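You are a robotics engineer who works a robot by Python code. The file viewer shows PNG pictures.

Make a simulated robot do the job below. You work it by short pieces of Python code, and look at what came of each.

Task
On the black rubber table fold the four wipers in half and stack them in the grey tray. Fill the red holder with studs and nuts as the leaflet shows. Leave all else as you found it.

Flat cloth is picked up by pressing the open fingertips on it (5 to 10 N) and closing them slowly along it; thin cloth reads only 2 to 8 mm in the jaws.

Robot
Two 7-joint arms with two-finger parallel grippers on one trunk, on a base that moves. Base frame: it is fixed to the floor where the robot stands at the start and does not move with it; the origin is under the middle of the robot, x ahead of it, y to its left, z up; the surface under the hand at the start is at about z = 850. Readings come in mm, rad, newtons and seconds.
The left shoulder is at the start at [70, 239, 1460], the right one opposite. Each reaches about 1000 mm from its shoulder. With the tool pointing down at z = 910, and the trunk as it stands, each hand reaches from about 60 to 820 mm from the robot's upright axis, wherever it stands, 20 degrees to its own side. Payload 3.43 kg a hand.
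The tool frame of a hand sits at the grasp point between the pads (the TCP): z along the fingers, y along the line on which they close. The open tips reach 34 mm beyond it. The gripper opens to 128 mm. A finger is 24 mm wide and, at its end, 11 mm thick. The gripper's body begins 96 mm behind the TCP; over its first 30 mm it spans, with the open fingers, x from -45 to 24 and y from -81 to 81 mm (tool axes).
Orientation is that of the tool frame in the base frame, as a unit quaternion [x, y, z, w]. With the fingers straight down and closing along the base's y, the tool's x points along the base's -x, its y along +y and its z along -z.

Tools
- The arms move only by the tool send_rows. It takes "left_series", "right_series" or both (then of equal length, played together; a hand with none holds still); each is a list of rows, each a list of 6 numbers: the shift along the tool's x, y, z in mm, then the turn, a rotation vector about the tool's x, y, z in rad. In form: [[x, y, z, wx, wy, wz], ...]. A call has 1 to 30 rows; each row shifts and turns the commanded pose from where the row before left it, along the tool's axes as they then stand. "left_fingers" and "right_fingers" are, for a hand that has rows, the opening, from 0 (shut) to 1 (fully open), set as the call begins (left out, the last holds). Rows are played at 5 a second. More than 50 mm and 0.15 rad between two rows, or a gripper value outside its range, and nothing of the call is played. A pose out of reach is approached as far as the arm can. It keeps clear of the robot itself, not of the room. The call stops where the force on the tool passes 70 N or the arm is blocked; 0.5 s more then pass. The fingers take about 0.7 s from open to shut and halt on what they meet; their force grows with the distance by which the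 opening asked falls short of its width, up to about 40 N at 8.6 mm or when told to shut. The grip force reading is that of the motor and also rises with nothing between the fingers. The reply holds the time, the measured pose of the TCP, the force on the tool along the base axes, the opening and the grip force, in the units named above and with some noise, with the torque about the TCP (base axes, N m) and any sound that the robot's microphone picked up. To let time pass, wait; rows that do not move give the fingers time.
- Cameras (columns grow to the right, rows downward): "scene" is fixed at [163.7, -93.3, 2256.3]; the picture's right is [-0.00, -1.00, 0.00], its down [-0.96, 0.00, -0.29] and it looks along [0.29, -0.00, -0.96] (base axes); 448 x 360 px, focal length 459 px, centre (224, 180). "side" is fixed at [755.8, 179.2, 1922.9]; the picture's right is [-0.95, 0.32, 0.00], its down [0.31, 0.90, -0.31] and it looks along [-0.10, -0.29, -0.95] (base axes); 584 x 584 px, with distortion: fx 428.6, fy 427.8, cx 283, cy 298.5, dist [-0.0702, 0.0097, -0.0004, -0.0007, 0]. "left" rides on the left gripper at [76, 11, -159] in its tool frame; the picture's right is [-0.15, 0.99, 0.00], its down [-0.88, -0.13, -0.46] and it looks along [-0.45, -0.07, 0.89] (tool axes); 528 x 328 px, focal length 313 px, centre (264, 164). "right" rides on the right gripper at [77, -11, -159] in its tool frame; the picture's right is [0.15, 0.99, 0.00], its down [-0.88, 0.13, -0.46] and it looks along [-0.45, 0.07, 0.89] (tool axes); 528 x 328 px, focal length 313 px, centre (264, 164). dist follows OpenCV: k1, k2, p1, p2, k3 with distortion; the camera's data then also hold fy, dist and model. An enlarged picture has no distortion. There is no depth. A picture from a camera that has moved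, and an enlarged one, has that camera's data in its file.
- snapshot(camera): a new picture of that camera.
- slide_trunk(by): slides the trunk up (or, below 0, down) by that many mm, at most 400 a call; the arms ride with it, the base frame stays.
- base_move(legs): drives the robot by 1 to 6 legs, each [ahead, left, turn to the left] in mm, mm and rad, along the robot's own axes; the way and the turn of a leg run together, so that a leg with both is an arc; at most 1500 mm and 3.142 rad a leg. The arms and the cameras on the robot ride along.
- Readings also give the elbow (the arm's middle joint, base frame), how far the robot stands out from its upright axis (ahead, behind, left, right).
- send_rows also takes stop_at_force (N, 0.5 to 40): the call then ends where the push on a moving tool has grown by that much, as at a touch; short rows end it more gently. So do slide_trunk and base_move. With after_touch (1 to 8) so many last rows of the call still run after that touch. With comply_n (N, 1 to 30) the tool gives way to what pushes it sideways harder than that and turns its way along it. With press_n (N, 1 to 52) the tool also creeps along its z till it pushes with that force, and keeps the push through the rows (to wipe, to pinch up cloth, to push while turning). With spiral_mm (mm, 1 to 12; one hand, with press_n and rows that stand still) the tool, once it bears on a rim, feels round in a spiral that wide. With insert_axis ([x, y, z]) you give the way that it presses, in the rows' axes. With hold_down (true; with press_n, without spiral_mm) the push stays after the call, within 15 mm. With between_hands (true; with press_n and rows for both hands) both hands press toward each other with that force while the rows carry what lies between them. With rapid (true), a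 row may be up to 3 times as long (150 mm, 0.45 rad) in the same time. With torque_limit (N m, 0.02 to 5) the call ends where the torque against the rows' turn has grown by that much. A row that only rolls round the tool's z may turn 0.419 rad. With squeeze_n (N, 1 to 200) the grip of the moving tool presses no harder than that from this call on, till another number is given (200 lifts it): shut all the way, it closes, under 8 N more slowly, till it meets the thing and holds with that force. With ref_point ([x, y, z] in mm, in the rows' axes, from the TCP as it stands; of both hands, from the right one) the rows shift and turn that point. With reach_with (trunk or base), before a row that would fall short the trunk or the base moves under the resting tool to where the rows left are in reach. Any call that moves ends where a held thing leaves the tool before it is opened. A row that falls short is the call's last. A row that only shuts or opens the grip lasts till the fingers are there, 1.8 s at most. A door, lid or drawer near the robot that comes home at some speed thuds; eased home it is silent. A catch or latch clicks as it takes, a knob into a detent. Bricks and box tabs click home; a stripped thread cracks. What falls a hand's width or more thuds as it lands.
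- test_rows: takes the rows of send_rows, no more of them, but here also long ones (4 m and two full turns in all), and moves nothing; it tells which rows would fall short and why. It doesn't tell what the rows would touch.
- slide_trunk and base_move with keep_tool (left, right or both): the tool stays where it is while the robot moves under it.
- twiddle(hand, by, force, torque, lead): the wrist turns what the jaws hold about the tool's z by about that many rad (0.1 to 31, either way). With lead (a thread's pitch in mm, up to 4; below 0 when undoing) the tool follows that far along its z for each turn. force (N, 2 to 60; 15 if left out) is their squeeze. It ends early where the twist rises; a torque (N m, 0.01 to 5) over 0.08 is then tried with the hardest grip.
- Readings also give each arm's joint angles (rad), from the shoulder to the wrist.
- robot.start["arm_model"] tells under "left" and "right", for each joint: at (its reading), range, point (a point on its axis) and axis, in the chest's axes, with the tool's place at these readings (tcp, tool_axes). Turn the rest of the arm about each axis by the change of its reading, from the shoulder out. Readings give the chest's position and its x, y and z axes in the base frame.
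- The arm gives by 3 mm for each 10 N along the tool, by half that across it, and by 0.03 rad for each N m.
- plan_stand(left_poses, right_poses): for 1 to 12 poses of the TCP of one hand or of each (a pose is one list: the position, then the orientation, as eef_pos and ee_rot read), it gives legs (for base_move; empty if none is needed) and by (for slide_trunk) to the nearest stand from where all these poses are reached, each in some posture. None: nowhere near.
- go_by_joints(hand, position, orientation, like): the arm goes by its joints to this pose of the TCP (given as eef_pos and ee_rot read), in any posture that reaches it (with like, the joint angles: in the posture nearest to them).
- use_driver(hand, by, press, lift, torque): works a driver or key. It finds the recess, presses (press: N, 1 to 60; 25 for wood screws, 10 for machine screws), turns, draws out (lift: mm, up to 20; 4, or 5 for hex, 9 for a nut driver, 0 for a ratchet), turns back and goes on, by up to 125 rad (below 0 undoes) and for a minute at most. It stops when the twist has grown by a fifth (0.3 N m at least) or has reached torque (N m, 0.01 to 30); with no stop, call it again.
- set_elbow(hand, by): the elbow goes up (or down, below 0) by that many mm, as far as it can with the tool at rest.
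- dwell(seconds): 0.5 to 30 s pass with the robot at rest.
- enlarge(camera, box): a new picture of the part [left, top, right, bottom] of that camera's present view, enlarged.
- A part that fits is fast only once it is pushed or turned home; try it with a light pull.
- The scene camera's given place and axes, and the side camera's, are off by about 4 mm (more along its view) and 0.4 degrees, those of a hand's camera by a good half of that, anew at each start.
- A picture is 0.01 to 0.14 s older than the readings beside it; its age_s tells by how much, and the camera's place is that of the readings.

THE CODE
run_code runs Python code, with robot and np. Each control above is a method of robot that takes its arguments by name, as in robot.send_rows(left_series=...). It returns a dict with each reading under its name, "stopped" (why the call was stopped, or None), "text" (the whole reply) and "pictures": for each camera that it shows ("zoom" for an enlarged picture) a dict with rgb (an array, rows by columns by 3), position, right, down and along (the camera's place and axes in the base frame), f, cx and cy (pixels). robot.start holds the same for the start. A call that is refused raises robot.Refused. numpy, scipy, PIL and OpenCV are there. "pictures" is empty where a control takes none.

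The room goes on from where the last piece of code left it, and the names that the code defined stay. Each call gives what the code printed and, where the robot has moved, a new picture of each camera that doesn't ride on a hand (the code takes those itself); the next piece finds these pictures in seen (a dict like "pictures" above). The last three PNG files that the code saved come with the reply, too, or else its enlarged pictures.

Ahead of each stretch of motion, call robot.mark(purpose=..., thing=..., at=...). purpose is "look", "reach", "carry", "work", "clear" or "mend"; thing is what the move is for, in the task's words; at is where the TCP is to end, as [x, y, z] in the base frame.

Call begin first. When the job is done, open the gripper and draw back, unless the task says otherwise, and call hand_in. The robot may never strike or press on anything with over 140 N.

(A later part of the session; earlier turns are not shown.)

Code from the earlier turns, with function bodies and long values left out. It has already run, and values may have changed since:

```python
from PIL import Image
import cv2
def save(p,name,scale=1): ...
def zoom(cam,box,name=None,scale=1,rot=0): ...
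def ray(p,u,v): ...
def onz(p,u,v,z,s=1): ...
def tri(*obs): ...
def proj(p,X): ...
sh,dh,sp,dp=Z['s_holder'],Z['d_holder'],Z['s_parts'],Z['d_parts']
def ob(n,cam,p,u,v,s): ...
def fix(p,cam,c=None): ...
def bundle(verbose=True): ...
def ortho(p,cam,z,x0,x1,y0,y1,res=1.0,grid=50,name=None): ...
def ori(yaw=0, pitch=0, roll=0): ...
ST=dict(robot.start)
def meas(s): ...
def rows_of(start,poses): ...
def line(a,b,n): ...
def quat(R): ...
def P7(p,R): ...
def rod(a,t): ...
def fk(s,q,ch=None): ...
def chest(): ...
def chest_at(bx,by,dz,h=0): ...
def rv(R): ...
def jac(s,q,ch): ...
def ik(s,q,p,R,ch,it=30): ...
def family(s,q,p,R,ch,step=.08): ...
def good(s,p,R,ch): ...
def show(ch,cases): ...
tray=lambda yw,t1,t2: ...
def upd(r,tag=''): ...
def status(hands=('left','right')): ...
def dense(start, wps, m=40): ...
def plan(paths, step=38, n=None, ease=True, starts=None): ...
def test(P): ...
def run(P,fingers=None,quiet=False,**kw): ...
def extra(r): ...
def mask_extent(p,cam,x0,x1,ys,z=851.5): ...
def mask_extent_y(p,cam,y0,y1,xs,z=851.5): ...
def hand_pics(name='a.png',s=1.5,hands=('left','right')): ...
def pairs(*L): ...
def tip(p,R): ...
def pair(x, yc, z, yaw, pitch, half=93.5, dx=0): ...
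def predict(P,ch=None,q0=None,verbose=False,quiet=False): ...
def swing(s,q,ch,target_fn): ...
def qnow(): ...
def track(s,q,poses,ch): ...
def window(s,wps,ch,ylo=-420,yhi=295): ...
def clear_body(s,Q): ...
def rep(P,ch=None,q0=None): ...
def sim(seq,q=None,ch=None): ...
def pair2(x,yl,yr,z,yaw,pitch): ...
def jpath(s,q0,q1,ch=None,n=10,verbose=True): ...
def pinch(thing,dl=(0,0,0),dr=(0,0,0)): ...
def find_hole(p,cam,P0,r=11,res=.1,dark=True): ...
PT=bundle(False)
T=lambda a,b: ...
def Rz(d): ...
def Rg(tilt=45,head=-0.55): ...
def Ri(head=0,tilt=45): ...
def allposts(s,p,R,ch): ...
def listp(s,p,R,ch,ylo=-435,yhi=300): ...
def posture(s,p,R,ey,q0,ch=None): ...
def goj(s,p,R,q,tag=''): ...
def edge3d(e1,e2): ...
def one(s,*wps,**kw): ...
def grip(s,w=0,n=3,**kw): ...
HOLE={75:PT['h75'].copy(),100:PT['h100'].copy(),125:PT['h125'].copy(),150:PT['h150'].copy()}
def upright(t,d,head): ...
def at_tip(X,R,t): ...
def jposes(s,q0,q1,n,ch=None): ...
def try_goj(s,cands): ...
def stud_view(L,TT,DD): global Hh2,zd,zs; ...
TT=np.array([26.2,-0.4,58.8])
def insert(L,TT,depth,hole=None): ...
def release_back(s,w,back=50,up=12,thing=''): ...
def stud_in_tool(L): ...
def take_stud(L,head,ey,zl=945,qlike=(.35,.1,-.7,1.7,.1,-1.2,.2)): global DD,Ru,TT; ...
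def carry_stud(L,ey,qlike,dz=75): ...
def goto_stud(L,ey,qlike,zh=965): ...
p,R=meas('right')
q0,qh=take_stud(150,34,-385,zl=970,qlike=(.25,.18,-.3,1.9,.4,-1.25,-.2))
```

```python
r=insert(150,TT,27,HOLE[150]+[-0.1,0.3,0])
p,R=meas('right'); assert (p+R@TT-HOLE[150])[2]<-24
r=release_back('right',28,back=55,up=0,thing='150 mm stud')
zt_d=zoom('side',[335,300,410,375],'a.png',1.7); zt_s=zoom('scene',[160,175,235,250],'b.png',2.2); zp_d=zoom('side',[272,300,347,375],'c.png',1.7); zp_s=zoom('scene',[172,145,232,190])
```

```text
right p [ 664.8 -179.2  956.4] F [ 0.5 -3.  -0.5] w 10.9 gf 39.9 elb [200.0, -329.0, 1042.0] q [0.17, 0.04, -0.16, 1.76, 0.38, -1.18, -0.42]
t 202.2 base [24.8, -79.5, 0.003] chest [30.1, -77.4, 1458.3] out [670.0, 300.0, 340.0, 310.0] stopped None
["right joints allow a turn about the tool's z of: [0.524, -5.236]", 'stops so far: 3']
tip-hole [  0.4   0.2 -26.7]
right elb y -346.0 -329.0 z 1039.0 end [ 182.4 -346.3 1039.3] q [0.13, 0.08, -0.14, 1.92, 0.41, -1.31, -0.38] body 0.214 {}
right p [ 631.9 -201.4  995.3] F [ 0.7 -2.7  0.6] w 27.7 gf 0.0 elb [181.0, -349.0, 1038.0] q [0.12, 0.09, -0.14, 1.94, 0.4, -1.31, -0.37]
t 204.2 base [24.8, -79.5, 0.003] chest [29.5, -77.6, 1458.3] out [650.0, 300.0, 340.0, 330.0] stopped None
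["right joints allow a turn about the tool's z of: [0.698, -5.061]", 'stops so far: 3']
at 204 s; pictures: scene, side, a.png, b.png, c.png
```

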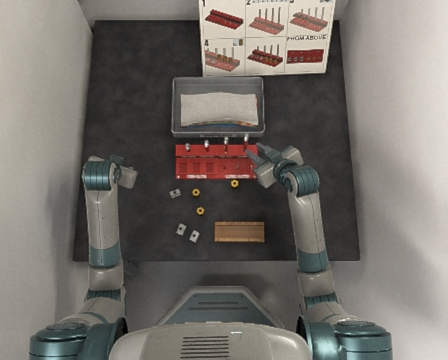

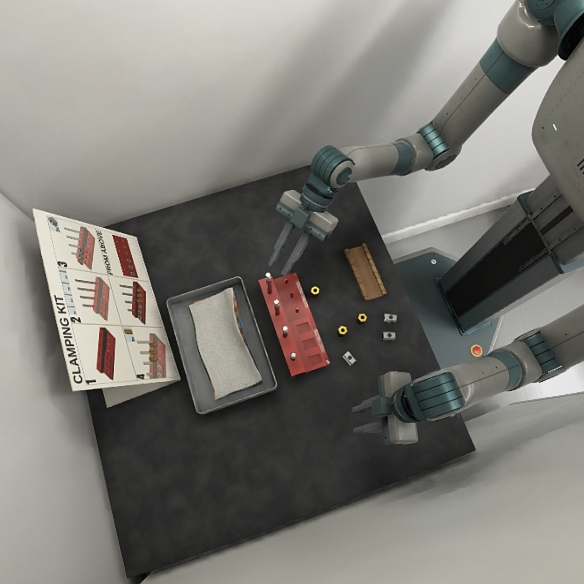

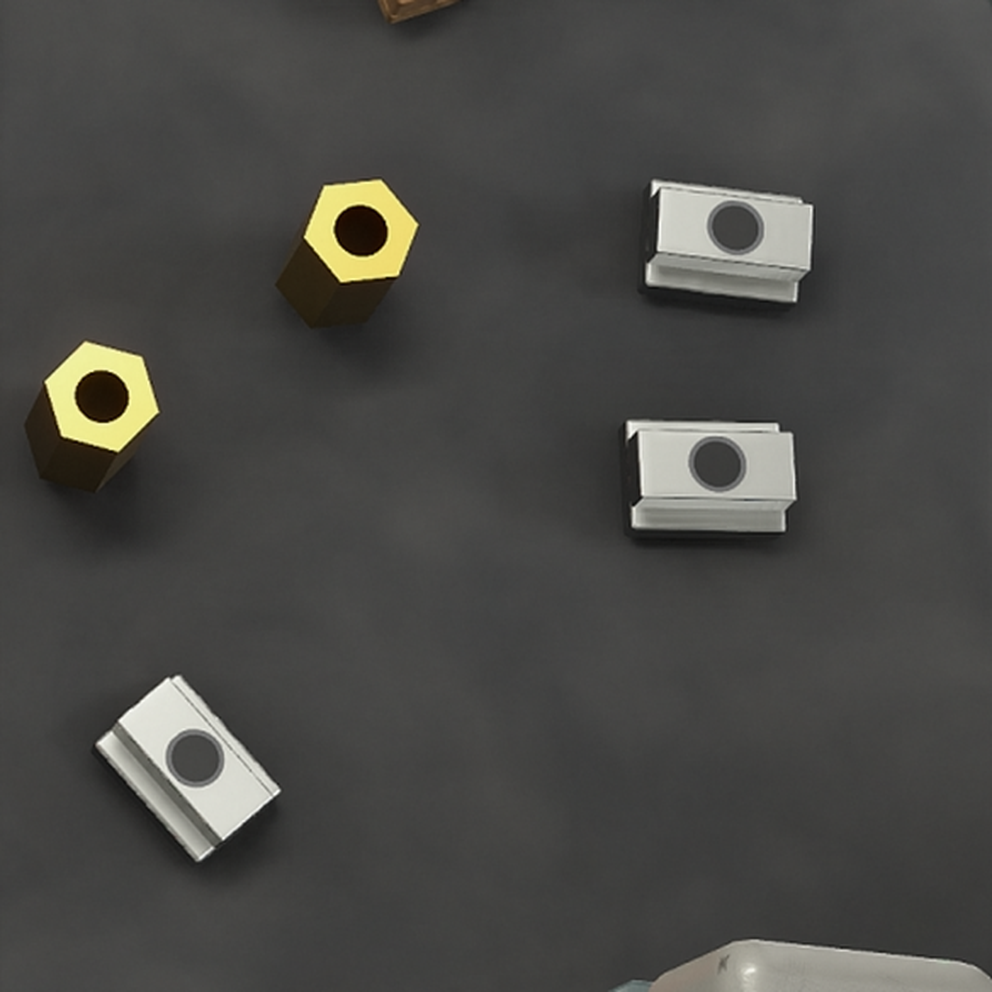

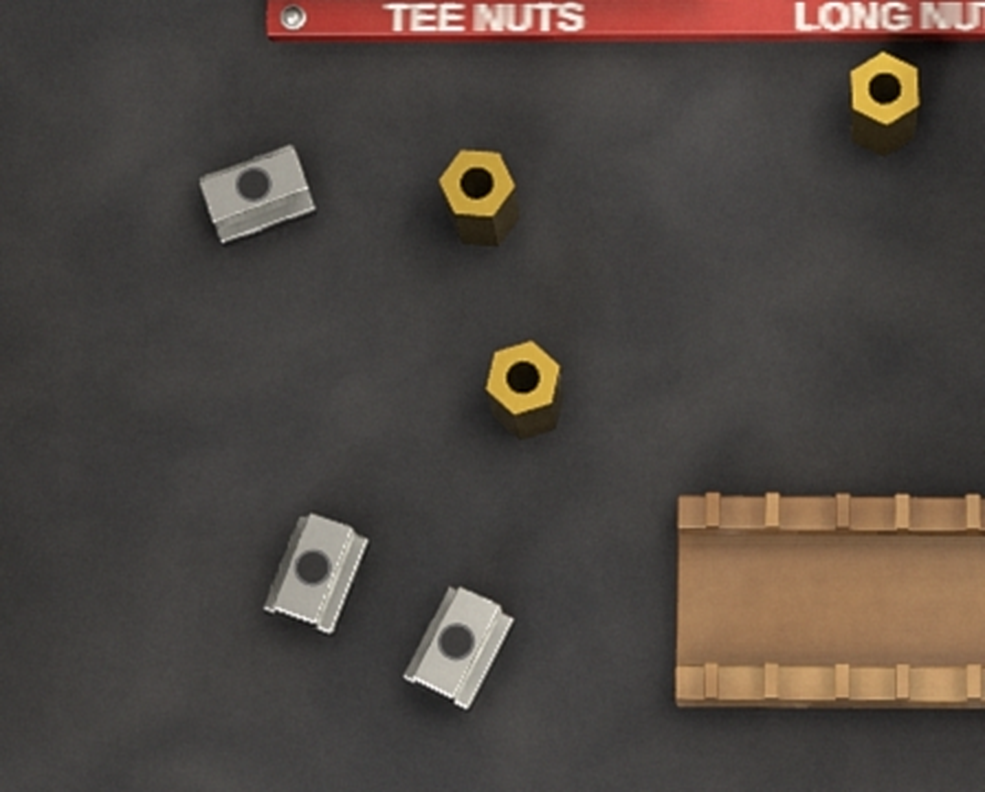

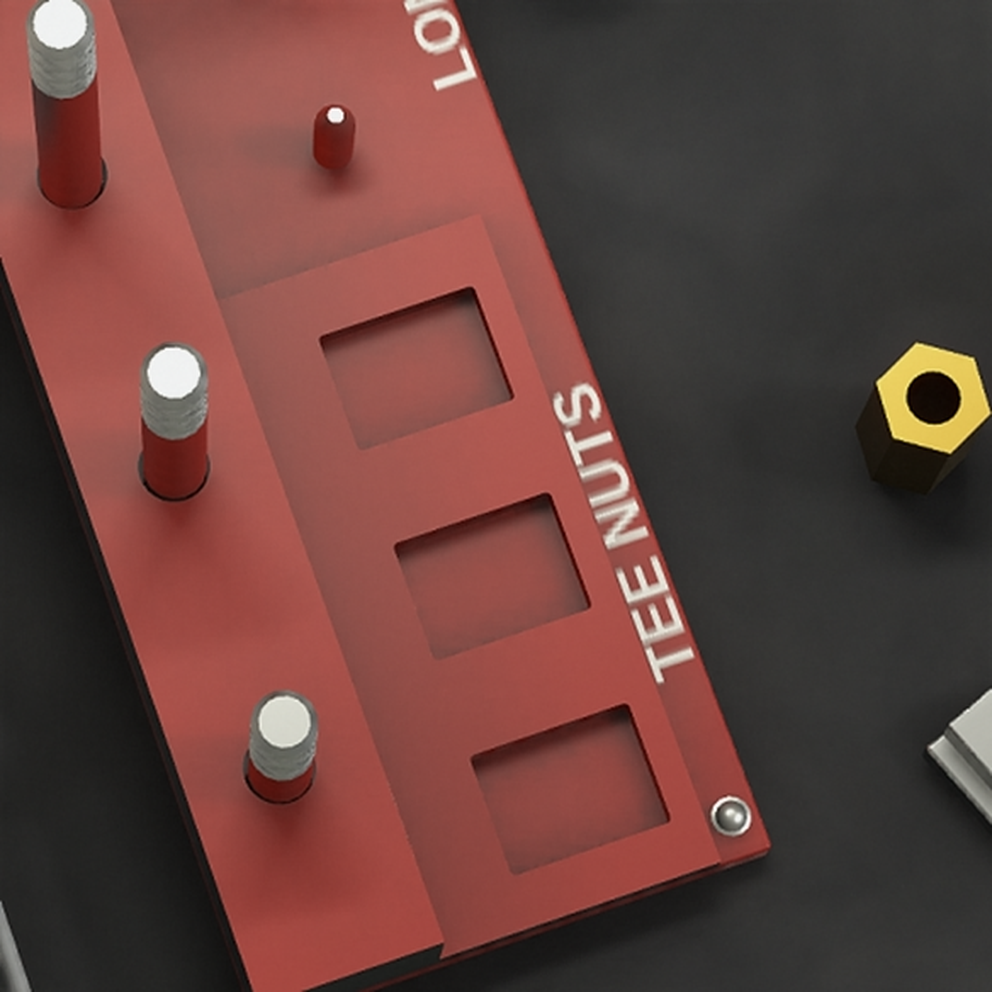

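```python
td,ts,pd_,ps=fix(zt_d,'side'),fix(zt_s,'scene'),fix(zp_d,'side'),fix(zp_s,'scene'); shf=fix(sh,'scene')
T=lambda a,b:tri((ts,*a,2.2),(td,*b,1.7))
print('centres',T((253,184),(194,758)),T((312,566),(717,463)),T((456,640),(735,228)))
print('t2 flange',T((368,540),(625,420)),T((331,633),(779,423)),T((264,608),(786,532)))
print('t3 flange',T((514,618),(652,180)),T((467,709),(802,198)),T((404,679),(796,303)))
print('long',T((477,182),(102,396)),T((523,377),(361,230)))
def rect(p,pts,z,s):
    X=np.array([onz(p,u,v,z,s) for u,v in pts]); e1=(X[1]-X[0]+X[2]-X[3])/2; e2=(X[3]-X[0]+X[2]-X[1])/2
    a1=np.degrees(np.arctan2(e1[1],e1[0])); a2=np.degrees(np.arctan2(e2[1],e2[0]))
    print('  c',X.mean(0),'size %.1f x %.1f'%(np.linalg.norm(e1),np.linalg.norm(e2)),'ang %.1f %.1f'%(a1,a2)); return X.mean(0),a1
print('stem tops'); 
for pts in([(223,842),(119,722),(170,677),(275,798)],[(795,499),(641,496),(637,431),(792,432)],[(810,270),(656,251),(658,188),(813,205)]): rect(td,pts,868.5,1.7)
print('flanges')
for pts in([(786,532),(631,529),(625,420),(779,423)],[(796,303),(646,285),(652,180),(802,198)]): rect(td,pts,858.5,1.7)
print('pocket corners',tri((shf,147,383,2),(pd_,470,756,1.7)),tri((shf,147,475,2),(pd_,628,702,1.7)),tri((shf,414,383,2),(pd_,319,337,1.7)))
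for pts in([(670,821),(511,876),(470,756),(628,702)],[(592,607),(436,661),(394,544),(550,491)],[(515,399),(360,451),(319,337),(474,286)]): rect(pd_,pts,864.5,1.7)
for pts in([(73,475),(73,383),(147,383),(147,475)],[(206,475),(207,383),(280,383),(280,475)],[(340,475),(340,383),(414,383),(414,475)]): rect(shf,pts,864.5,2)
a=ortho(zp_d,'side',864.5,600,660,-75,60,0.125,5); b=ortho(zp_s,'scene',864.5,600,660,-75,60,0.125,5); save(np.vstack([a,b]),'a.png')
zl=zoom('side',[125,290,150,315],'b.png',1.2,-1)
```

```text
centres (array([547.9,  53.6, 868.2]), [0.1, 0.1]) (array([432.2,  33.2, 869.4]), [0.0, 0.0]) (array([410.3,  -8.9, 869.1]), [0.1, 0.1])
t2 flange (array([442.1,  18. , 857.8]), [0.1, 0.1]) (array([414.4,  28.3, 858.7]), [0.0, 0.0]) (array([421.8,  48.3, 858.4]), [0.3, 0.3])
t3 flange (array([418.5, -25.1, 858.9]), [0.1, 0.1]) (array([392. , -11.9, 858.8]), [0.1, 0.1]) (array([401.1,   6.9, 856.9]), [0.1, 0.1])
long (array([542.8, -14.2, 887.6]), [0.1, 0.1]) (array([484.1, -28.4, 887.5]), [0.0, 0.0])
stem tops
  c [547.6  54.  868.5] size 29.6 x 13.2 ang -69.8 -159.0
  c [432.2  33.3 868.5] size 29.6 x 13.0 ang -19.7 -110.3
  c [410.3  -8.9 868.5] size 30.0 x 13.0 ang -25.9 -115.4
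flanges
  c [432.   33.3 858.5] size 29.9 x 21.6 ang -20.1 -109.9
  c [409.9  -8.9 858.5] size 29.4 x 21.5 ang -26.1 -116.4
pocket corners (array([646. ,  18. , 864.6]), [0.1, 0.1]) (array([614.4,  17.7, 864.9]), [0.3, 0.3]) (array([645.8, -68.2, 864.1]), [0.0, 0.0])
  c [630.3  29.8 864.5] size 31.8 x 23.8 ang -0.0 -91.0
  c [630.1 -13.2 864.5] size 31.6 x 23.8 ang 0.2 -90.3
  c [630.1 -56.2 864.5] size 31.7 x 23.7 ang -0.2 -90.3
  c [630.4  29.7 864.5] size 31.3 x 23.8 ang 1.2 -90.2
  c [630.2 -13.2 864.5] size 31.3 x 23.7 ang 0.5 -90.2
  c [630.1 -56.4 864.5] size 31.3 x 23.9 ang 0.3 -90.2
at 204 s; pictures: a.png, b.png
```

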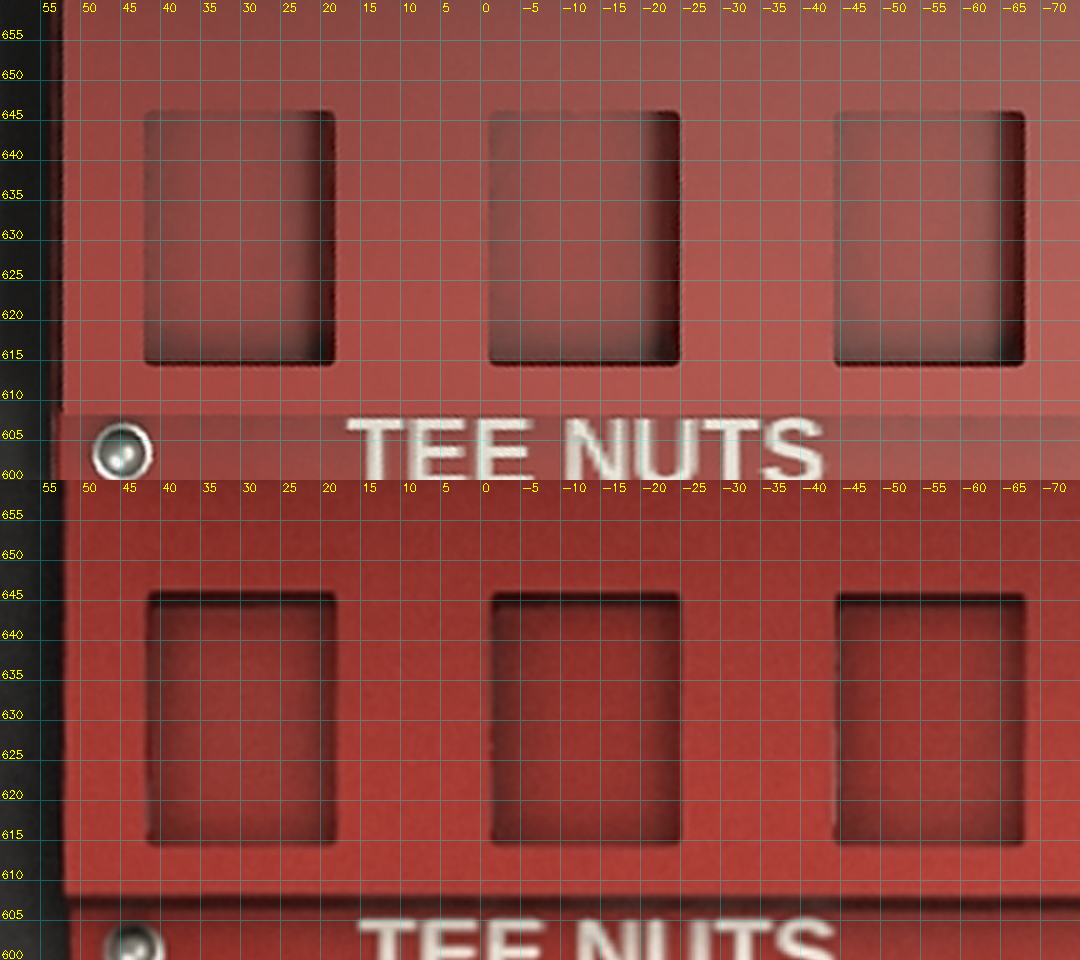

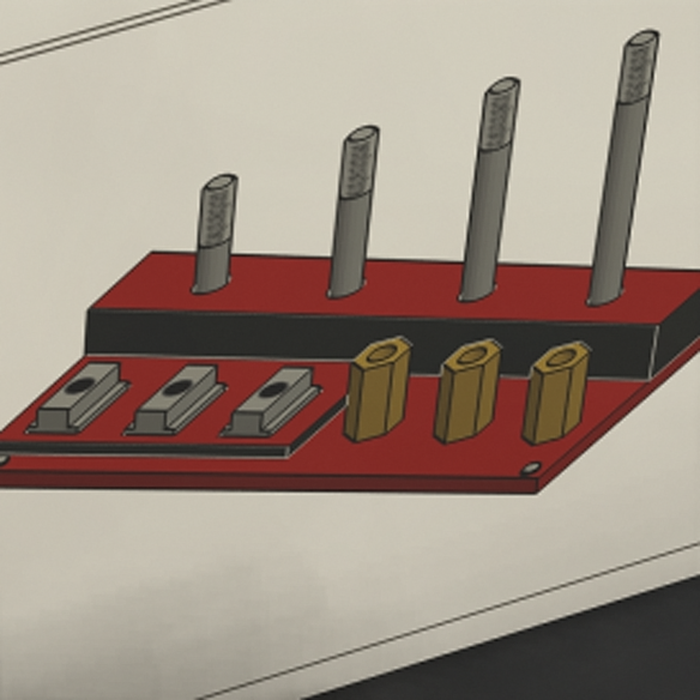

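```python
TN={'t1':([547.7,53.9],-69.4),'t2':([432.2,33.3],-20.0),'t3':([410.2,-8.9],-25.8)}
PK=[np.array([630.2,29.8]),np.array([630.2,-13.2]),np.array([630.1,-56.3])]
def Rn(yaw,tilt): return Rz(yaw)@ori(0,tilt)
def fam_show(s,p,R,q0,ylo=-415,yhi=290):
    F=[q for q in family(s,np.array(q0,float),np.array(p,float),R,chest(),.08) if clear_body(s,q)>0.02 and ylo<fk(s,q,chest())[2][3][1]<yhi and abs(q[2])<1.7]
    for q in F[::max(1,len(F)//4)]: print('     ',np.round(q,2).tolist(),fk(s,q,chest())[2][3])
for tilt in(0,12):
    print('tilt',tilt)
    for n,(xy,yw) in TN.items():
        print(' ',n); fam_show('left',*tip([*xy,895],Rn(yw,tilt)),ST['left_joint angles'])
    for k in(0,2):
        print('  pocket',k); fam_show('left',*tip([*PK[k],895],Rn(0,tilt)),ST['left_joint angles'])
```

```text
tilt 0
  t1
      [0.49, 0.34, -0.79, 1.72, 0.6, -1.82, -0.39] [ 308.1  285.4 1107.4]
      [0.45, 0.29, -0.7, 1.72, 0.52, -1.87, -0.46] [ 295.   267.1 1094. ]
      [0.4, 0.24, -0.62, 1.72, 0.44, -1.91, -0.54] [ 282.7  247.  1082.4]
      [0.37, 0.18, -0.54, 1.72, 0.36, -1.94, -0.62] [ 271.4  225.6 1072.8]
      [0.34, 0.13, -0.46, 1.72, 0.28, -1.96, -0.7] [ 261.1  203.  1065.3]
      [0.31, 0.07, -0.38, 1.72, 0.19, -1.98, -0.79] [ 251.9  179.6 1059.8]
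  t2
      [0.29, 0.35, -0.82, 2.02, 0.49, -1.93, 0.61] [ 232.   289.4 1072.1]
      [0.26, 0.33, -0.77, 2.02, 0.45, -1.95, 0.56] [ 223.1  279.9 1066.1]
      [0.24, 0.3, -0.73, 2.02, 0.42, -1.97, 0.52] [ 214.5  269.9 1060.6]
  t3
      [0.4, 0.36, -1.03, 2.03, 0.55, -1.89, 0.72] [ 266.9  286.8 1085.7]
      [0.36, 0.34, -0.99, 2.03, 0.52, -1.91, 0.68] [ 256.5  279.6 1078.8]
      [0.33, 0.32, -0.95, 2.03, 0.49, -1.93, 0.64] [ 246.3  271.9 1072.3]
      [0.3, 0.3, -0.91, 2.03, 0.45, -1.95, 0.6] [ 236.2  263.6 1066.2]
      [0.27, 0.27, -0.87, 2.03, 0.42, -1.97, 0.55] [ 226.3  254.9 1060.6]
  pocket 0
      [0.88, 0.36, -1.24, 1.41, 0.93, -1.51, 0.96] [ 415.9  288.3 1204.7]
      [0.71, 0.28, -0.94, 1.41, 0.71, -1.68, 0.81] [ 381.1  258.1 1154.5]
      [0.58, 0.15, -0.65, 1.41, 0.46, -1.8, 0.62] [ 348.7  210.8 1116.9]
      [0.49, -0.0, -0.39, 1.41, 0.19, -1.87, 0.4] [ 322.5  151.7 1095.8]
      [0.45, -0.17, -0.14, 1.41, -0.1, -1.88, 0.16] [ 304.8   86.7 1092.9]
  pocket 2
      [1.13, 0.21, -1.67, 1.3, 1.19, -1.28, 1.16] [ 475.3  224.2 1272.9]
      [0.92, 0.2, -1.3, 1.3, 0.93, -1.5, 1.03] [ 436.6  217.7 1206.9]
      [0.73, 0.11, -0.95, 1.3, 0.64, -1.68, 0.85] [ 393.8  185.2 1152.9]
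      [0.59, -0.03, -0.63, 1.3, 0.32, -1.8, 0.63] [ 353.1  131.9 1118.3]
tilt 12
  t1
      [0.33, 0.33, -0.56, 1.8, 0.59, -1.72, -0.56] [ 253.5  287.4 1080. ]
      [0.28, 0.24, -0.43, 1.8, 0.49, -1.79, -0.67] [ 237.6  251.2 1063.7]
      [0.24, 0.14, -0.31, 1.8, 0.38, -1.84, -0.8] [ 224.9  212.  1052.6]
      [0.21, 0.03, -0.19, 1.8, 0.26, -1.89, -0.93] [ 215.6  171.2 1046.9]
      [0.2, -0.07, -0.08, 1.8, 0.14, -1.91, -1.07] [ 209.9  129.8 1046.6]
  t2
      [0.11, 0.35, -0.71, 2.15, 0.26, -1.8, 0.48] [ 161.5  288.2 1053.2]
      [0.03, 0.25, -0.59, 2.15, 0.18, -1.83, 0.33] [ 133.8  252.  1040.1]
      [-0.03, 0.15, -0.48, 2.15, 0.09, -1.85, 0.18] [ 109.5  211.4 1031.9]
      [-0.08, 0.04, -0.38, 2.15, 0.0, -1.85, 0.03] [  89.3  167.3 1028.9]
      [-0.12, -0.08, -0.28, 2.15, -0.09, -1.85, -0.13] [  73.9  120.8 1031.4]
  t3
      [0.18, 0.35, -0.89, 2.15, 0.27, -1.79, 0.55] [ 185.6  287.1 1057.7]
      [0.06, 0.24, -0.73, 2.15, 0.17, -1.83, 0.36] [ 142.4  245.4 1039.7]
      [-0.04, 0.12, -0.58, 2.15, 0.05, -1.85, 0.16] [ 104.   195.3 1030.2]
      [-0.12, -0.02, -0.44, 2.15, -0.07, -1.85, -0.05] [  72.4  138.6 1030.1]
  pocket 0
      [0.66, 0.36, -1.02, 1.6, 0.57, -1.56, 0.94] [ 358.5  289.8 1145.6]
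      [0.55, 0.28, -0.82, 1.6, 0.44, -1.64, 0.79] [ 330.6  260.  1114.1]
      [0.46, 0.18, -0.64, 1.6, 0.29, -1.7, 0.63] [ 304.7  221.9 1089.5]
      [0.39, 0.07, -0.46, 1.6, 0.14, -1.74, 0.47] [ 282.2  177.2 1073.2]
      [0.34, -0.06, -0.3, 1.6, -0.02, -1.75, 0.29] [ 264.1  127.8 1066.2]
  pocket 2
      [1.07, 0.27, -1.66, 1.5, 0.88, -1.28, 1.36] [ 460.9  247.8 1254. ]
      [0.87, 0.26, -1.35, 1.5, 0.7, -1.45, 1.19] [ 420.   242.9 1191.8]
      [0.68, 0.19, -1.05, 1.5, 0.5, -1.59, 0.99] [ 374.8  216.1 1138.9]
      [0.53, 0.07, -0.77, 1.5, 0.27, -1.68, 0.76] [ 329.9  170.1 1100.4]
      [0.41, -0.09, -0.51, 1.5, 0.02, -1.72, 0.51] [ 289.8  109.3 1080.7]
at 204 s; pictures: none, as the robot has not moved
```

```python
TI=15; ZG=863.2
def tn(n,z): return tip([*TN[n][0],z],Rn(TN[n][1],TI))
def pk(k,z,d=(0,0)): return tip([*(PK[k]+d),z],Rn(0,TI))
seq=[('aside',{'left':[tip([565,100,935],Rn(-55,18)),tn('t1',885)],'right':[tip([600,-260,965],Rn(15,30)),tip([570,-290,945],Rn(0,20))]}),('down',{'left':[tn('t1',ZG)]})]
for k,n in enumerate(('t1','t2','t3')):
    if k: seq+=[('to '+n,{'left':[pk(k-1,920),tn(n,915),tn(n,ZG)]})]
    seq+=[('carry '+n,{'left':[tn(n,925),pk(k,920),pk(k,872)]})]
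_=sim(seq)
```

```text
aside
left elb y 205.0 219.0 z 1044.0 end [ 213.   213.7 1049.2] q [0.21, 0.14, -0.27, 1.79, 0.41, -1.79, -0.83] body 0.268 {'j6': 0.15}
right elb y -347.0 -308.0 z 1037.0 end [ 180.6 -308.2 1038. ] q [0.12, -0.01, -0.06, 2.04, -0.03, -1.81, 0.05] body 0.157 {'j6': 0.19}
down
left elb y 213.0 214.0 z 1048.0 end [ 207.4  213.4 1047.5] q [0.2, 0.14, -0.28, 1.74, 0.4, -1.73, -0.85] body 0.308 {'j6': 0.24}
carry t1
left elb y 69.0 214.0 z 1048.0 end [ 232.3   73.8 1062.2] q [0.26, -0.2, -0.12, 1.59, -0.2, -1.62, 0.11] body -0.043 {'j2': 0.19, 'j6': 0.12}
to t2
left elb y 70.0 126.0 z 1032.0 end [  48.1  126.2 1032.8] q [-0.18, -0.07, -0.26, 2.1, -0.08, -1.68, -0.14] body -0.042 {'j2': 0.19, 'j4': 0.3, 'j6': 0.16}
carry t2
left elb y 43.0 124.0 z 1032.0 end [ 233.8   48.6 1069.3] q [0.27, -0.26, -0.16, 1.55, -0.25, -1.6, 0.16] body -0.102 {'j2': 0.13, 'j4': 0.27, 'j6': 0.13}
to t3
left elb y 43.0 118.0 z 1035.0 end [  35.2  117.6 1035.2] q [-0.21, -0.08, -0.36, 2.1, -0.11, -1.67, -0.16] body -0.103 {'j2': 0.13, 'j4': 0.29, 'j6': 0.17}
carry t3
left elb y 17.0 115.0 z 1035.0 end [ 235.9   23.4 1078.5] q [0.28, -0.32, -0.2, 1.49, -0.31, -1.57, 0.21] body -0.164 {'j2': 0.07, 'j4': 0.27, 'j6': 0.13}
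at 204 s; pictures: none, as the robot has not moved
```

```python
p1,R1_=tn('t1',905); q1=posture('left',p1,R1_,280,[.3,.3,-.5,1.8,.55,-1.7,-.6]); print(np.round(q1,2).tolist()); jpath('left',ST['left_joint angles'],q1,n=4)
q=qnow(); q['left']=q1; _=sim(seq[1:],q)
P=plan({'right':[tip([600,-260,965],Rn(15,30)),tip([570,-290,945],Rn(0,20))]},step=34); rep(P); t=test(P); assert 'every row' in t
robot.mark(purpose='clear',thing='150 mm stud',at=list(map(float,P['right'][-1][0])))
r=run(P); extra(r)
robot.mark(purpose='reach',thing='first tee nut',at=list(map(float,tn('t1',ZG)[0])))
r=goj('left',p1,R1_,q1)
HL=hand_pics(hands=('left',),s=2)['left']
ortho(HL,'left',868.7,515,580,20,85,0.1,5,'b.png')
```

```text
[0.3, 0.31, -0.48, 1.83, 0.6, -1.72, -0.61]
  tip [596.3 200.4 953.2] elb [ 196.6  203.8 1043.6] hand y 116.0 285.0 zmin 1055.0 body 0.26 j6 -1.77
  tip [602.4 152.1 948.9] elb [ 209.2  223.2 1049.3] hand y 83.0 248.0 zmin 1052.0 body 0.32 j6 -1.76
  tip [595.1 110.  938.8] elb [ 220.8  242.5 1056.2] hand y 58.0 231.0 zmin 1046.0 body 0.37 j6 -1.75
  tip [576.1  76.6 923.8] elb [ 231.5  261.8 1064. ] hand y 42.0 214.0 zmin 1036.0 body 0.43 j6 -1.74
  tip [547.7  53.9 905. ] elb [ 241.1  281.  1072.9] hand y 35.0 199.0 zmin 1024.0 body 0.48 j6 -1.72
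down
left elb y 278.0 281.0 z 1068.0 end [ 229.7  278.  1067.8] q [0.27, 0.31, -0.49, 1.74, 0.57, -1.62, -0.65] body 0.476 {}
carry t1
left elb y 138.0 281.0 z 1059.0 end [ 248.9  139.7 1059. ] q [0.3, -0.03, -0.33, 1.59, -0.02, -1.64, 0.33] body 0.134 {'j6': 0.23}
to t2
left elb y 138.0 214.0 z 1031.0 end [  81.   213.7 1032. ] q [-0.1, 0.15, -0.47, 2.1, 0.06, -1.68, 0.15] body 0.134 {'j4': 0.3, 'j6': 0.15}
carry t2
left elb y 109.0 212.0 z 1030.0 end [ 253.5  111.4 1063.6] q [0.31, -0.09, -0.37, 1.55, -0.07, -1.63, 0.37] body 0.069 {'j4': 0.27, 'j6': 0.12}
to t3
left elb y 108.0 202.0 z 1029.0 end [  76.5  201.9 1030.9] q [-0.1, 0.13, -0.57, 2.1, 0.02, -1.69, 0.13] body 0.068 {'j2': 0.3, 'j4': 0.29, 'j6': 0.14}
carry t3
left elb y 79.0 200.0 z 1029.0 end [ 258.1   82.6 1070.4] q [0.33, -0.16, -0.41, 1.49, -0.12, -1.61, 0.41] body 0.002 {'j2': 0.23, 'j4': 0.27, 'j6': 0.12}
right elb y -347.0 -309.0 z 1037.0 end [ 180.7 -308.8 1038. ] q [0.12, -0.01, -0.06, 2.04, -0.03, -1.81, 0.05] body 0.159 {'j6': 0.19}
test: every row is in reach
right p [ 558.6 -289.9  976.6] F [ 0.  -0.9 -0.4] w 27.7 gf 0.1 elb [177.9, -309.0, 1037.0] q [0.11, -0.01, -0.06, 2.05, -0.03, -1.81, 0.05]
t 206.4 base [24.8, -79.5, 0.003] chest [29.6, -77.3, 1458.6] out [590.0, 300.0, 340.0, 300.0] stopped None
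["right joints allow a turn about the tool's z of: [0.349, -5.061]", 'stops so far: 3']
left p [544.3  62.4 938.3] F [ 1.   0.6 -0.1] w 32.2 gf 0.0 elb [239.0, 283.0, 1072.0] q [0.29, 0.32, -0.48, 1.86, 0.6, -1.73, -0.6]
t 208.4 base [24.8, -79.5, 0.003] chest [29.8, -77.3, 1458.2] out [580.0, 300.0, 440.0, 300.0] stopped None
['stops so far: 3']
at 208 s; pictures: scene, side, a.png, b.png
```

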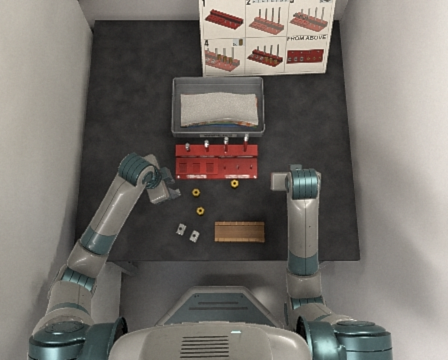

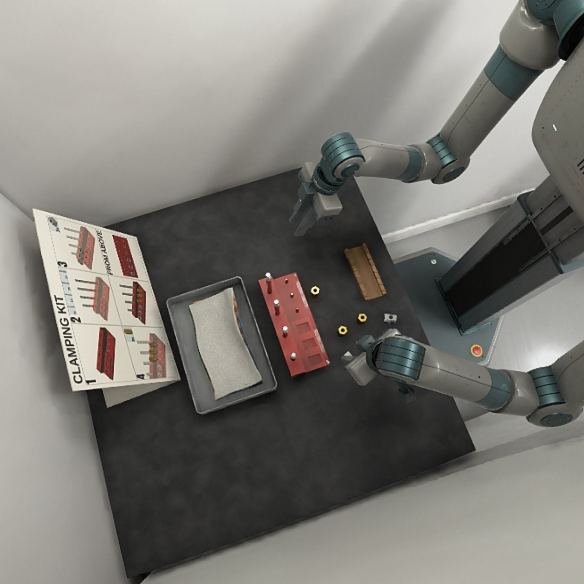

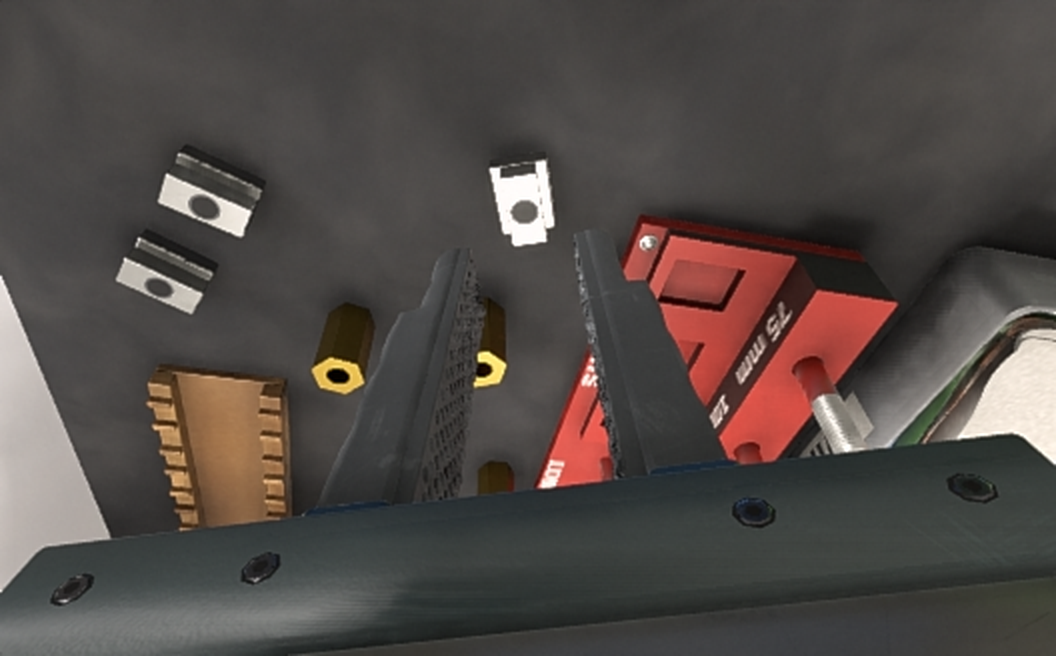

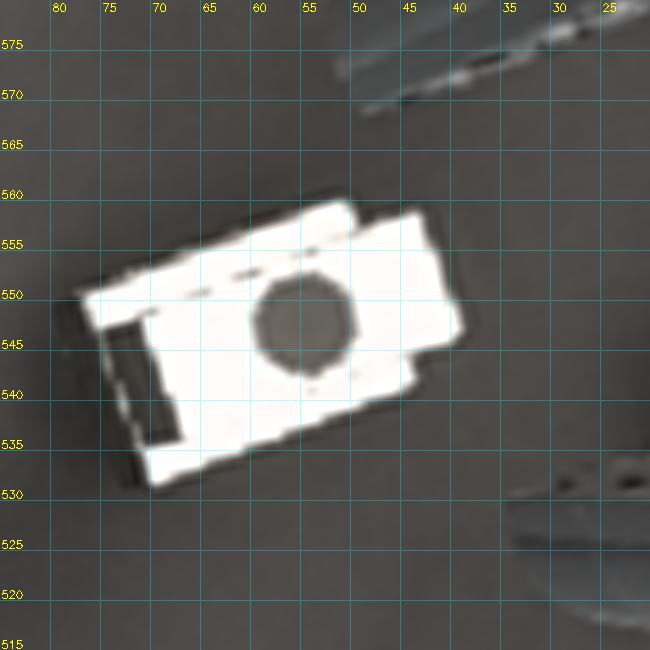

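```python
import inspect
status(['left','right'])
```

```text
left p [544.3  62.4 938.3] F [ 1.   0.6 -0.1] w 32.2 gf 0.0 elb [239.0, 283.0, 1072.0] q [0.29, 0.32, -0.48, 1.86, 0.6, -1.73, -0.6]
right p [ 558.5 -289.6  976.7] F [ 0.2 -0.6 -0.3] w 27.7 gf 0.1 elb [178.0, -308.0, 1037.0] q [0.11, -0.01, -0.06, 2.06, -0.03, -1.82, 0.05]
t 208.4 base [24.8, -79.5, 0.003] chest [29.8, -77.3, 1458.2] out [580.0, 300.0, 440.0, 300.0] stopped None
at 208 s; pictures: none, as the robot has not moved
```

```python
sc=robot.snapshot(camera='scene')['pictures']['scene']; sd=robot.snapshot(camera='side')['pictures']['side']
save(sd['rgb'],'a.png',1.5)
save(sc['rgb'],'b.png',2)
H=hand_pics('c.png',1.5)
print(TN,PK,TI,ZG)
print(PT)
for it in seq: print(it[0], {s:[ (np.round(p,1).tolist()) for p,R in it[1][s]] for s in it[1]} if isinstance(it[1],dict) else it[1])
```

```text
{'t1': ([547.7, 53.9], -69.4), 't2': ([432.2, 33.3], -20.0), 't3': ([410.2, -8.9], -25.8)} [array([630.2,  29.8]), array([630.2, -13.2]), array([630.1, -56.3])] 15 863.2
{'h75': array([682.4,  11.9, 886.5]), 'h100': array([682.3, -48.3, 886.4]), 'h125': array([ 682.2, -108.3,  886.6]), 'h150': array([ 682.2, -168.5,  886.6]), 'peg1': array([ 630.2, -104.4,  882.4]), 'peg2': array([ 630. , -146.4,  882.1]), 'peg3': array([ 629.8, -188.7,  882.2]), 'screwL': array([602.7,  43.6, 859.1]), 'screwR': array([ 602.5, -200.4,  859.4]), 'barFL': array([700.8,  51.6, 886.2]), 'barFR': array([ 700.2, -208.2,  887.3]), 'barNR': array([ 664.2, -208.5,  886. ]), 'barNL': array([664.7,  52.2, 885.4]), 'ln1': array([542.7, -14.2, 887.8]), 'ln2': array([549.3, -75.4, 888.3]), 'ln3': array([484. , -28.6, 887.6]), 't1': array([547.9,  53.3, 868. ]), 't2': array([432.4,  33. , 869.6]), 't3': array([409.9,  -9.4, 868.6]), 'G_fi': array([899.1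,  84.4, 851.4]), 'G_ni': array([647.3,  91.9, 851.6]), 'G_fo': array([904.3, 333.3, 851.5]), 'G_no': array([651.3, 341.6, 851.1]), 'B_fi': array([614.1,  85.4, 851.3]), 'B_ni': array([361.4,  92.4, 851.3]), 'B_no': array([367.1, 342.6, 851.4]), 'O_fo': array([ 898.5, -497.1,  851.5]), 'O_ni': array([ 651.4, -239.6,  851.3]), 'O_no': array([ 647.9, -489. ,  851.4]), 'W_fi': array([ 618.4, -245.5,  851.9]), 'W_ni': array([ 366.1, -238.9,  851.3])}
aside {'left': [[559.0, 108.6, 967.3], [544.6, 62.1, 917.8]], 'right': [[583.6, -264.4, 994.4], [558.4, -290.0, 976.9]]}
down {'left': [[544.6, 62.1, 896.0]]}
carry t1 {'left': [[544.6, 62.1, 957.8], [621.4, 29.8, 952.8], [621.4, 29.8, 904.8]]}
to t2 {'left': [[621.4, 29.8, 952.8], [423.9, 36.3, 947.8], [423.9, 36.3, 896.0]]}
carry t2 {'left': [[423.9, 36.3, 957.8], [621.4, -13.2, 952.8], [621.4, -13.2, 904.8]]}
to t3 {'left': [[621.4, -13.2, 952.8], [402.3, -5.1, 947.8], [402.3, -5.1, 896.0]]}
carry t3 {'left': [[402.3, -5.1, 957.8], [621.3, -56.3, 952.8], [621.3, -56.3, 904.8]]}
at 208 s; pictures: a.png, b.png, c.png
```

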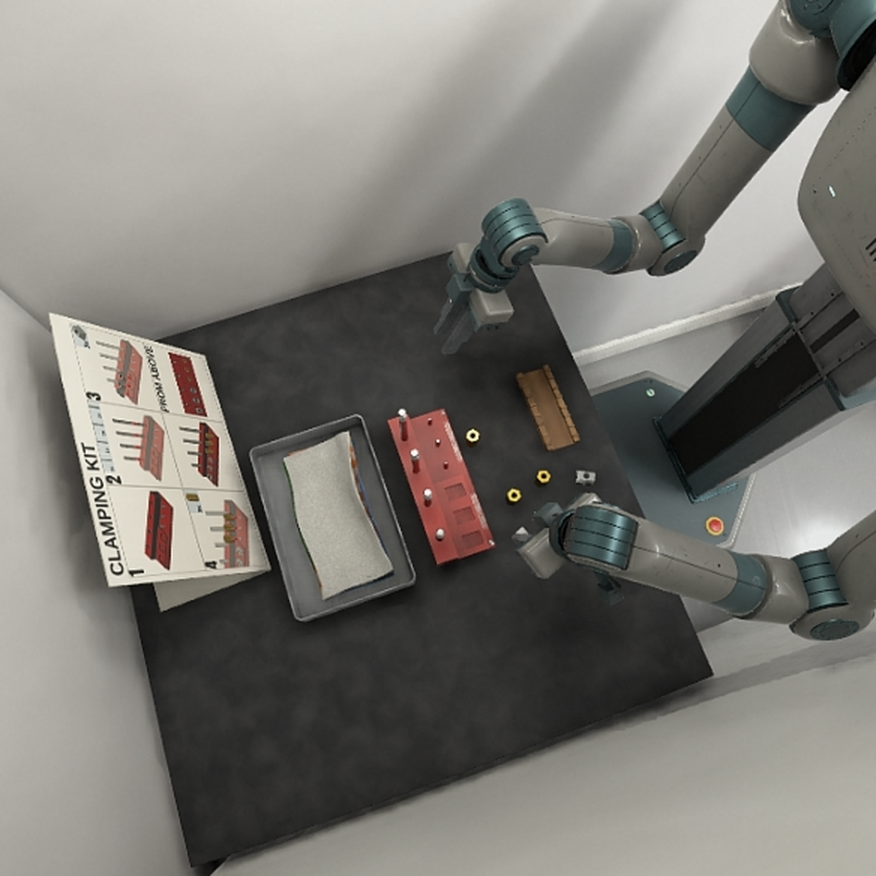

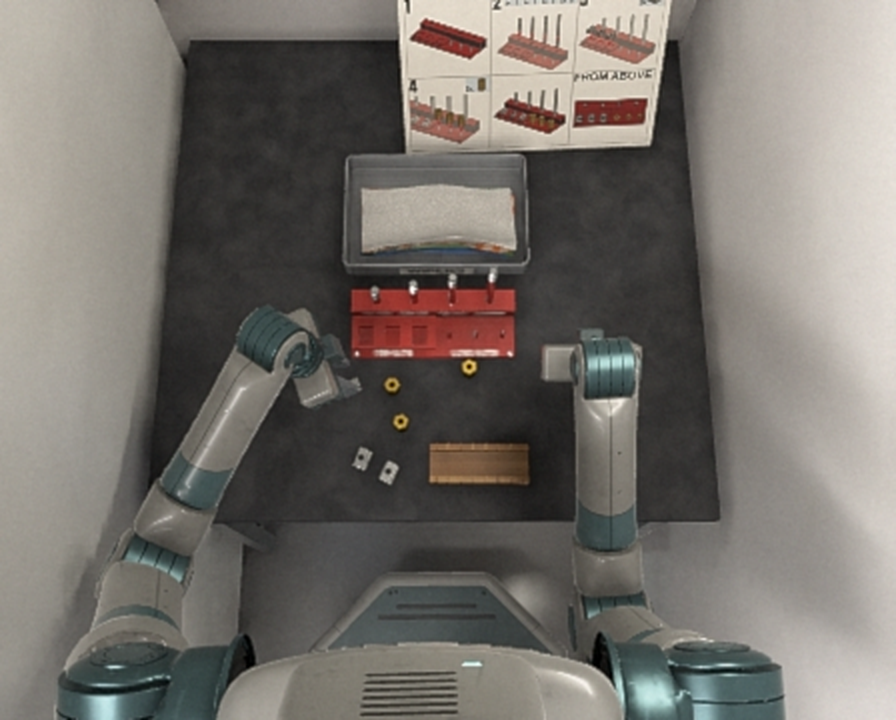

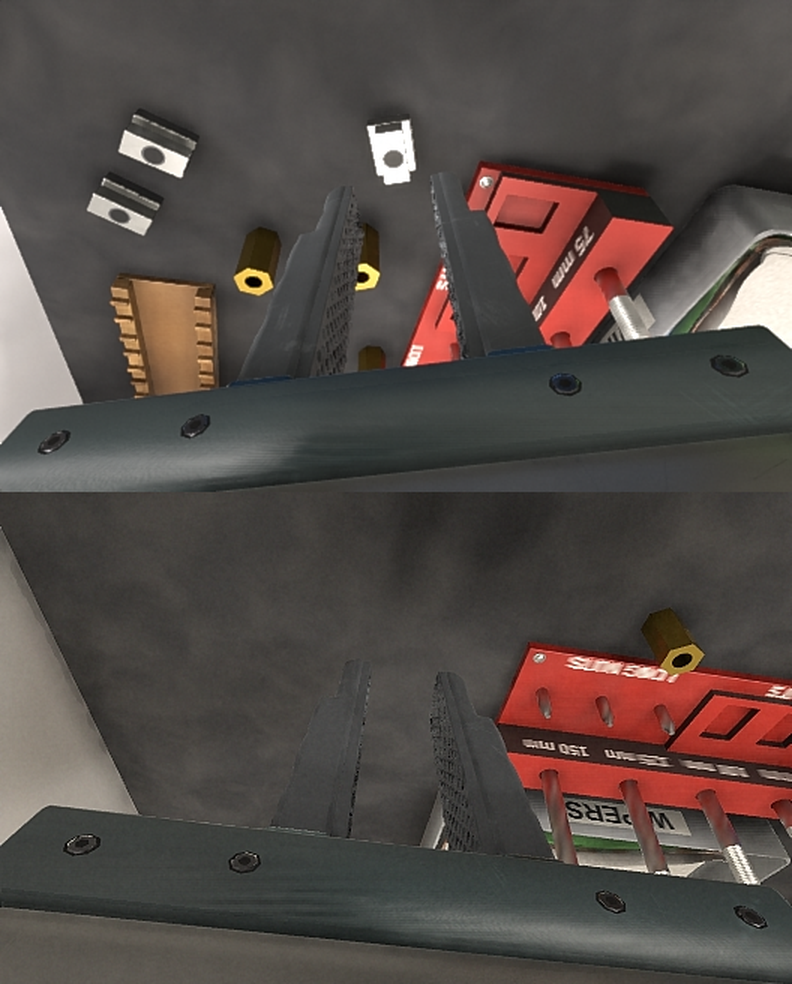

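```python
z1=zoom('side',[30,205,130,305],'a.png',1.6,rot=-1)
z2=zoom('side',[85,225,185,385],'b.png',1.6,rot=-1)
Hl=H['left']; u=proj(fix(Hl,'left'),[547.7,53.9,865])[0]
z3=zoom('left',[int(u[0])-66,int(u[1])-41,int(u[0])+66,int(u[1])+41])
def overlay(pic,cam,sets,name,s=2):
    im=np.array(Image.fromarray(pic['rgb']).resize((int(pic['rgb'].shape[1]*s),int(pic['rgb'].shape[0]*s)),Image.LANCZOS)); q=fix(pic,cam)
    for pts,col in sets:
        uv=proj(q,np.array(pts))*s-.5
        cv2.polylines(im,[np.round(uv*16).astype(np.int32)],True,col,1,cv2.LINE_AA,4)
    if name: save(im,name)
    return im
def box(c,yaw,lx,ly,z):
    R=Rz(yaw); return [np.r_[c[0],c[1],z]+R@np.array([a*lx/2,b*ly/2,0]) for a,b in((1,1),(1,-1),(-1,-1),(-1,1))]
c,y=TN['t1']
overlay(z3,'left',[(box(c,y,30,13.5,868.7),(0,255,0)),(box(c,y,30,22,858.5),(255,0,0))],'c.png')
print(Rz(30))
```

```text
[[ 0.9 -0.5  0. ]
 [ 0.5  0.9  0. ]
 [ 0.   0.   1. ]]
at 208 s; pictures: a.png, b.png, c.png
```

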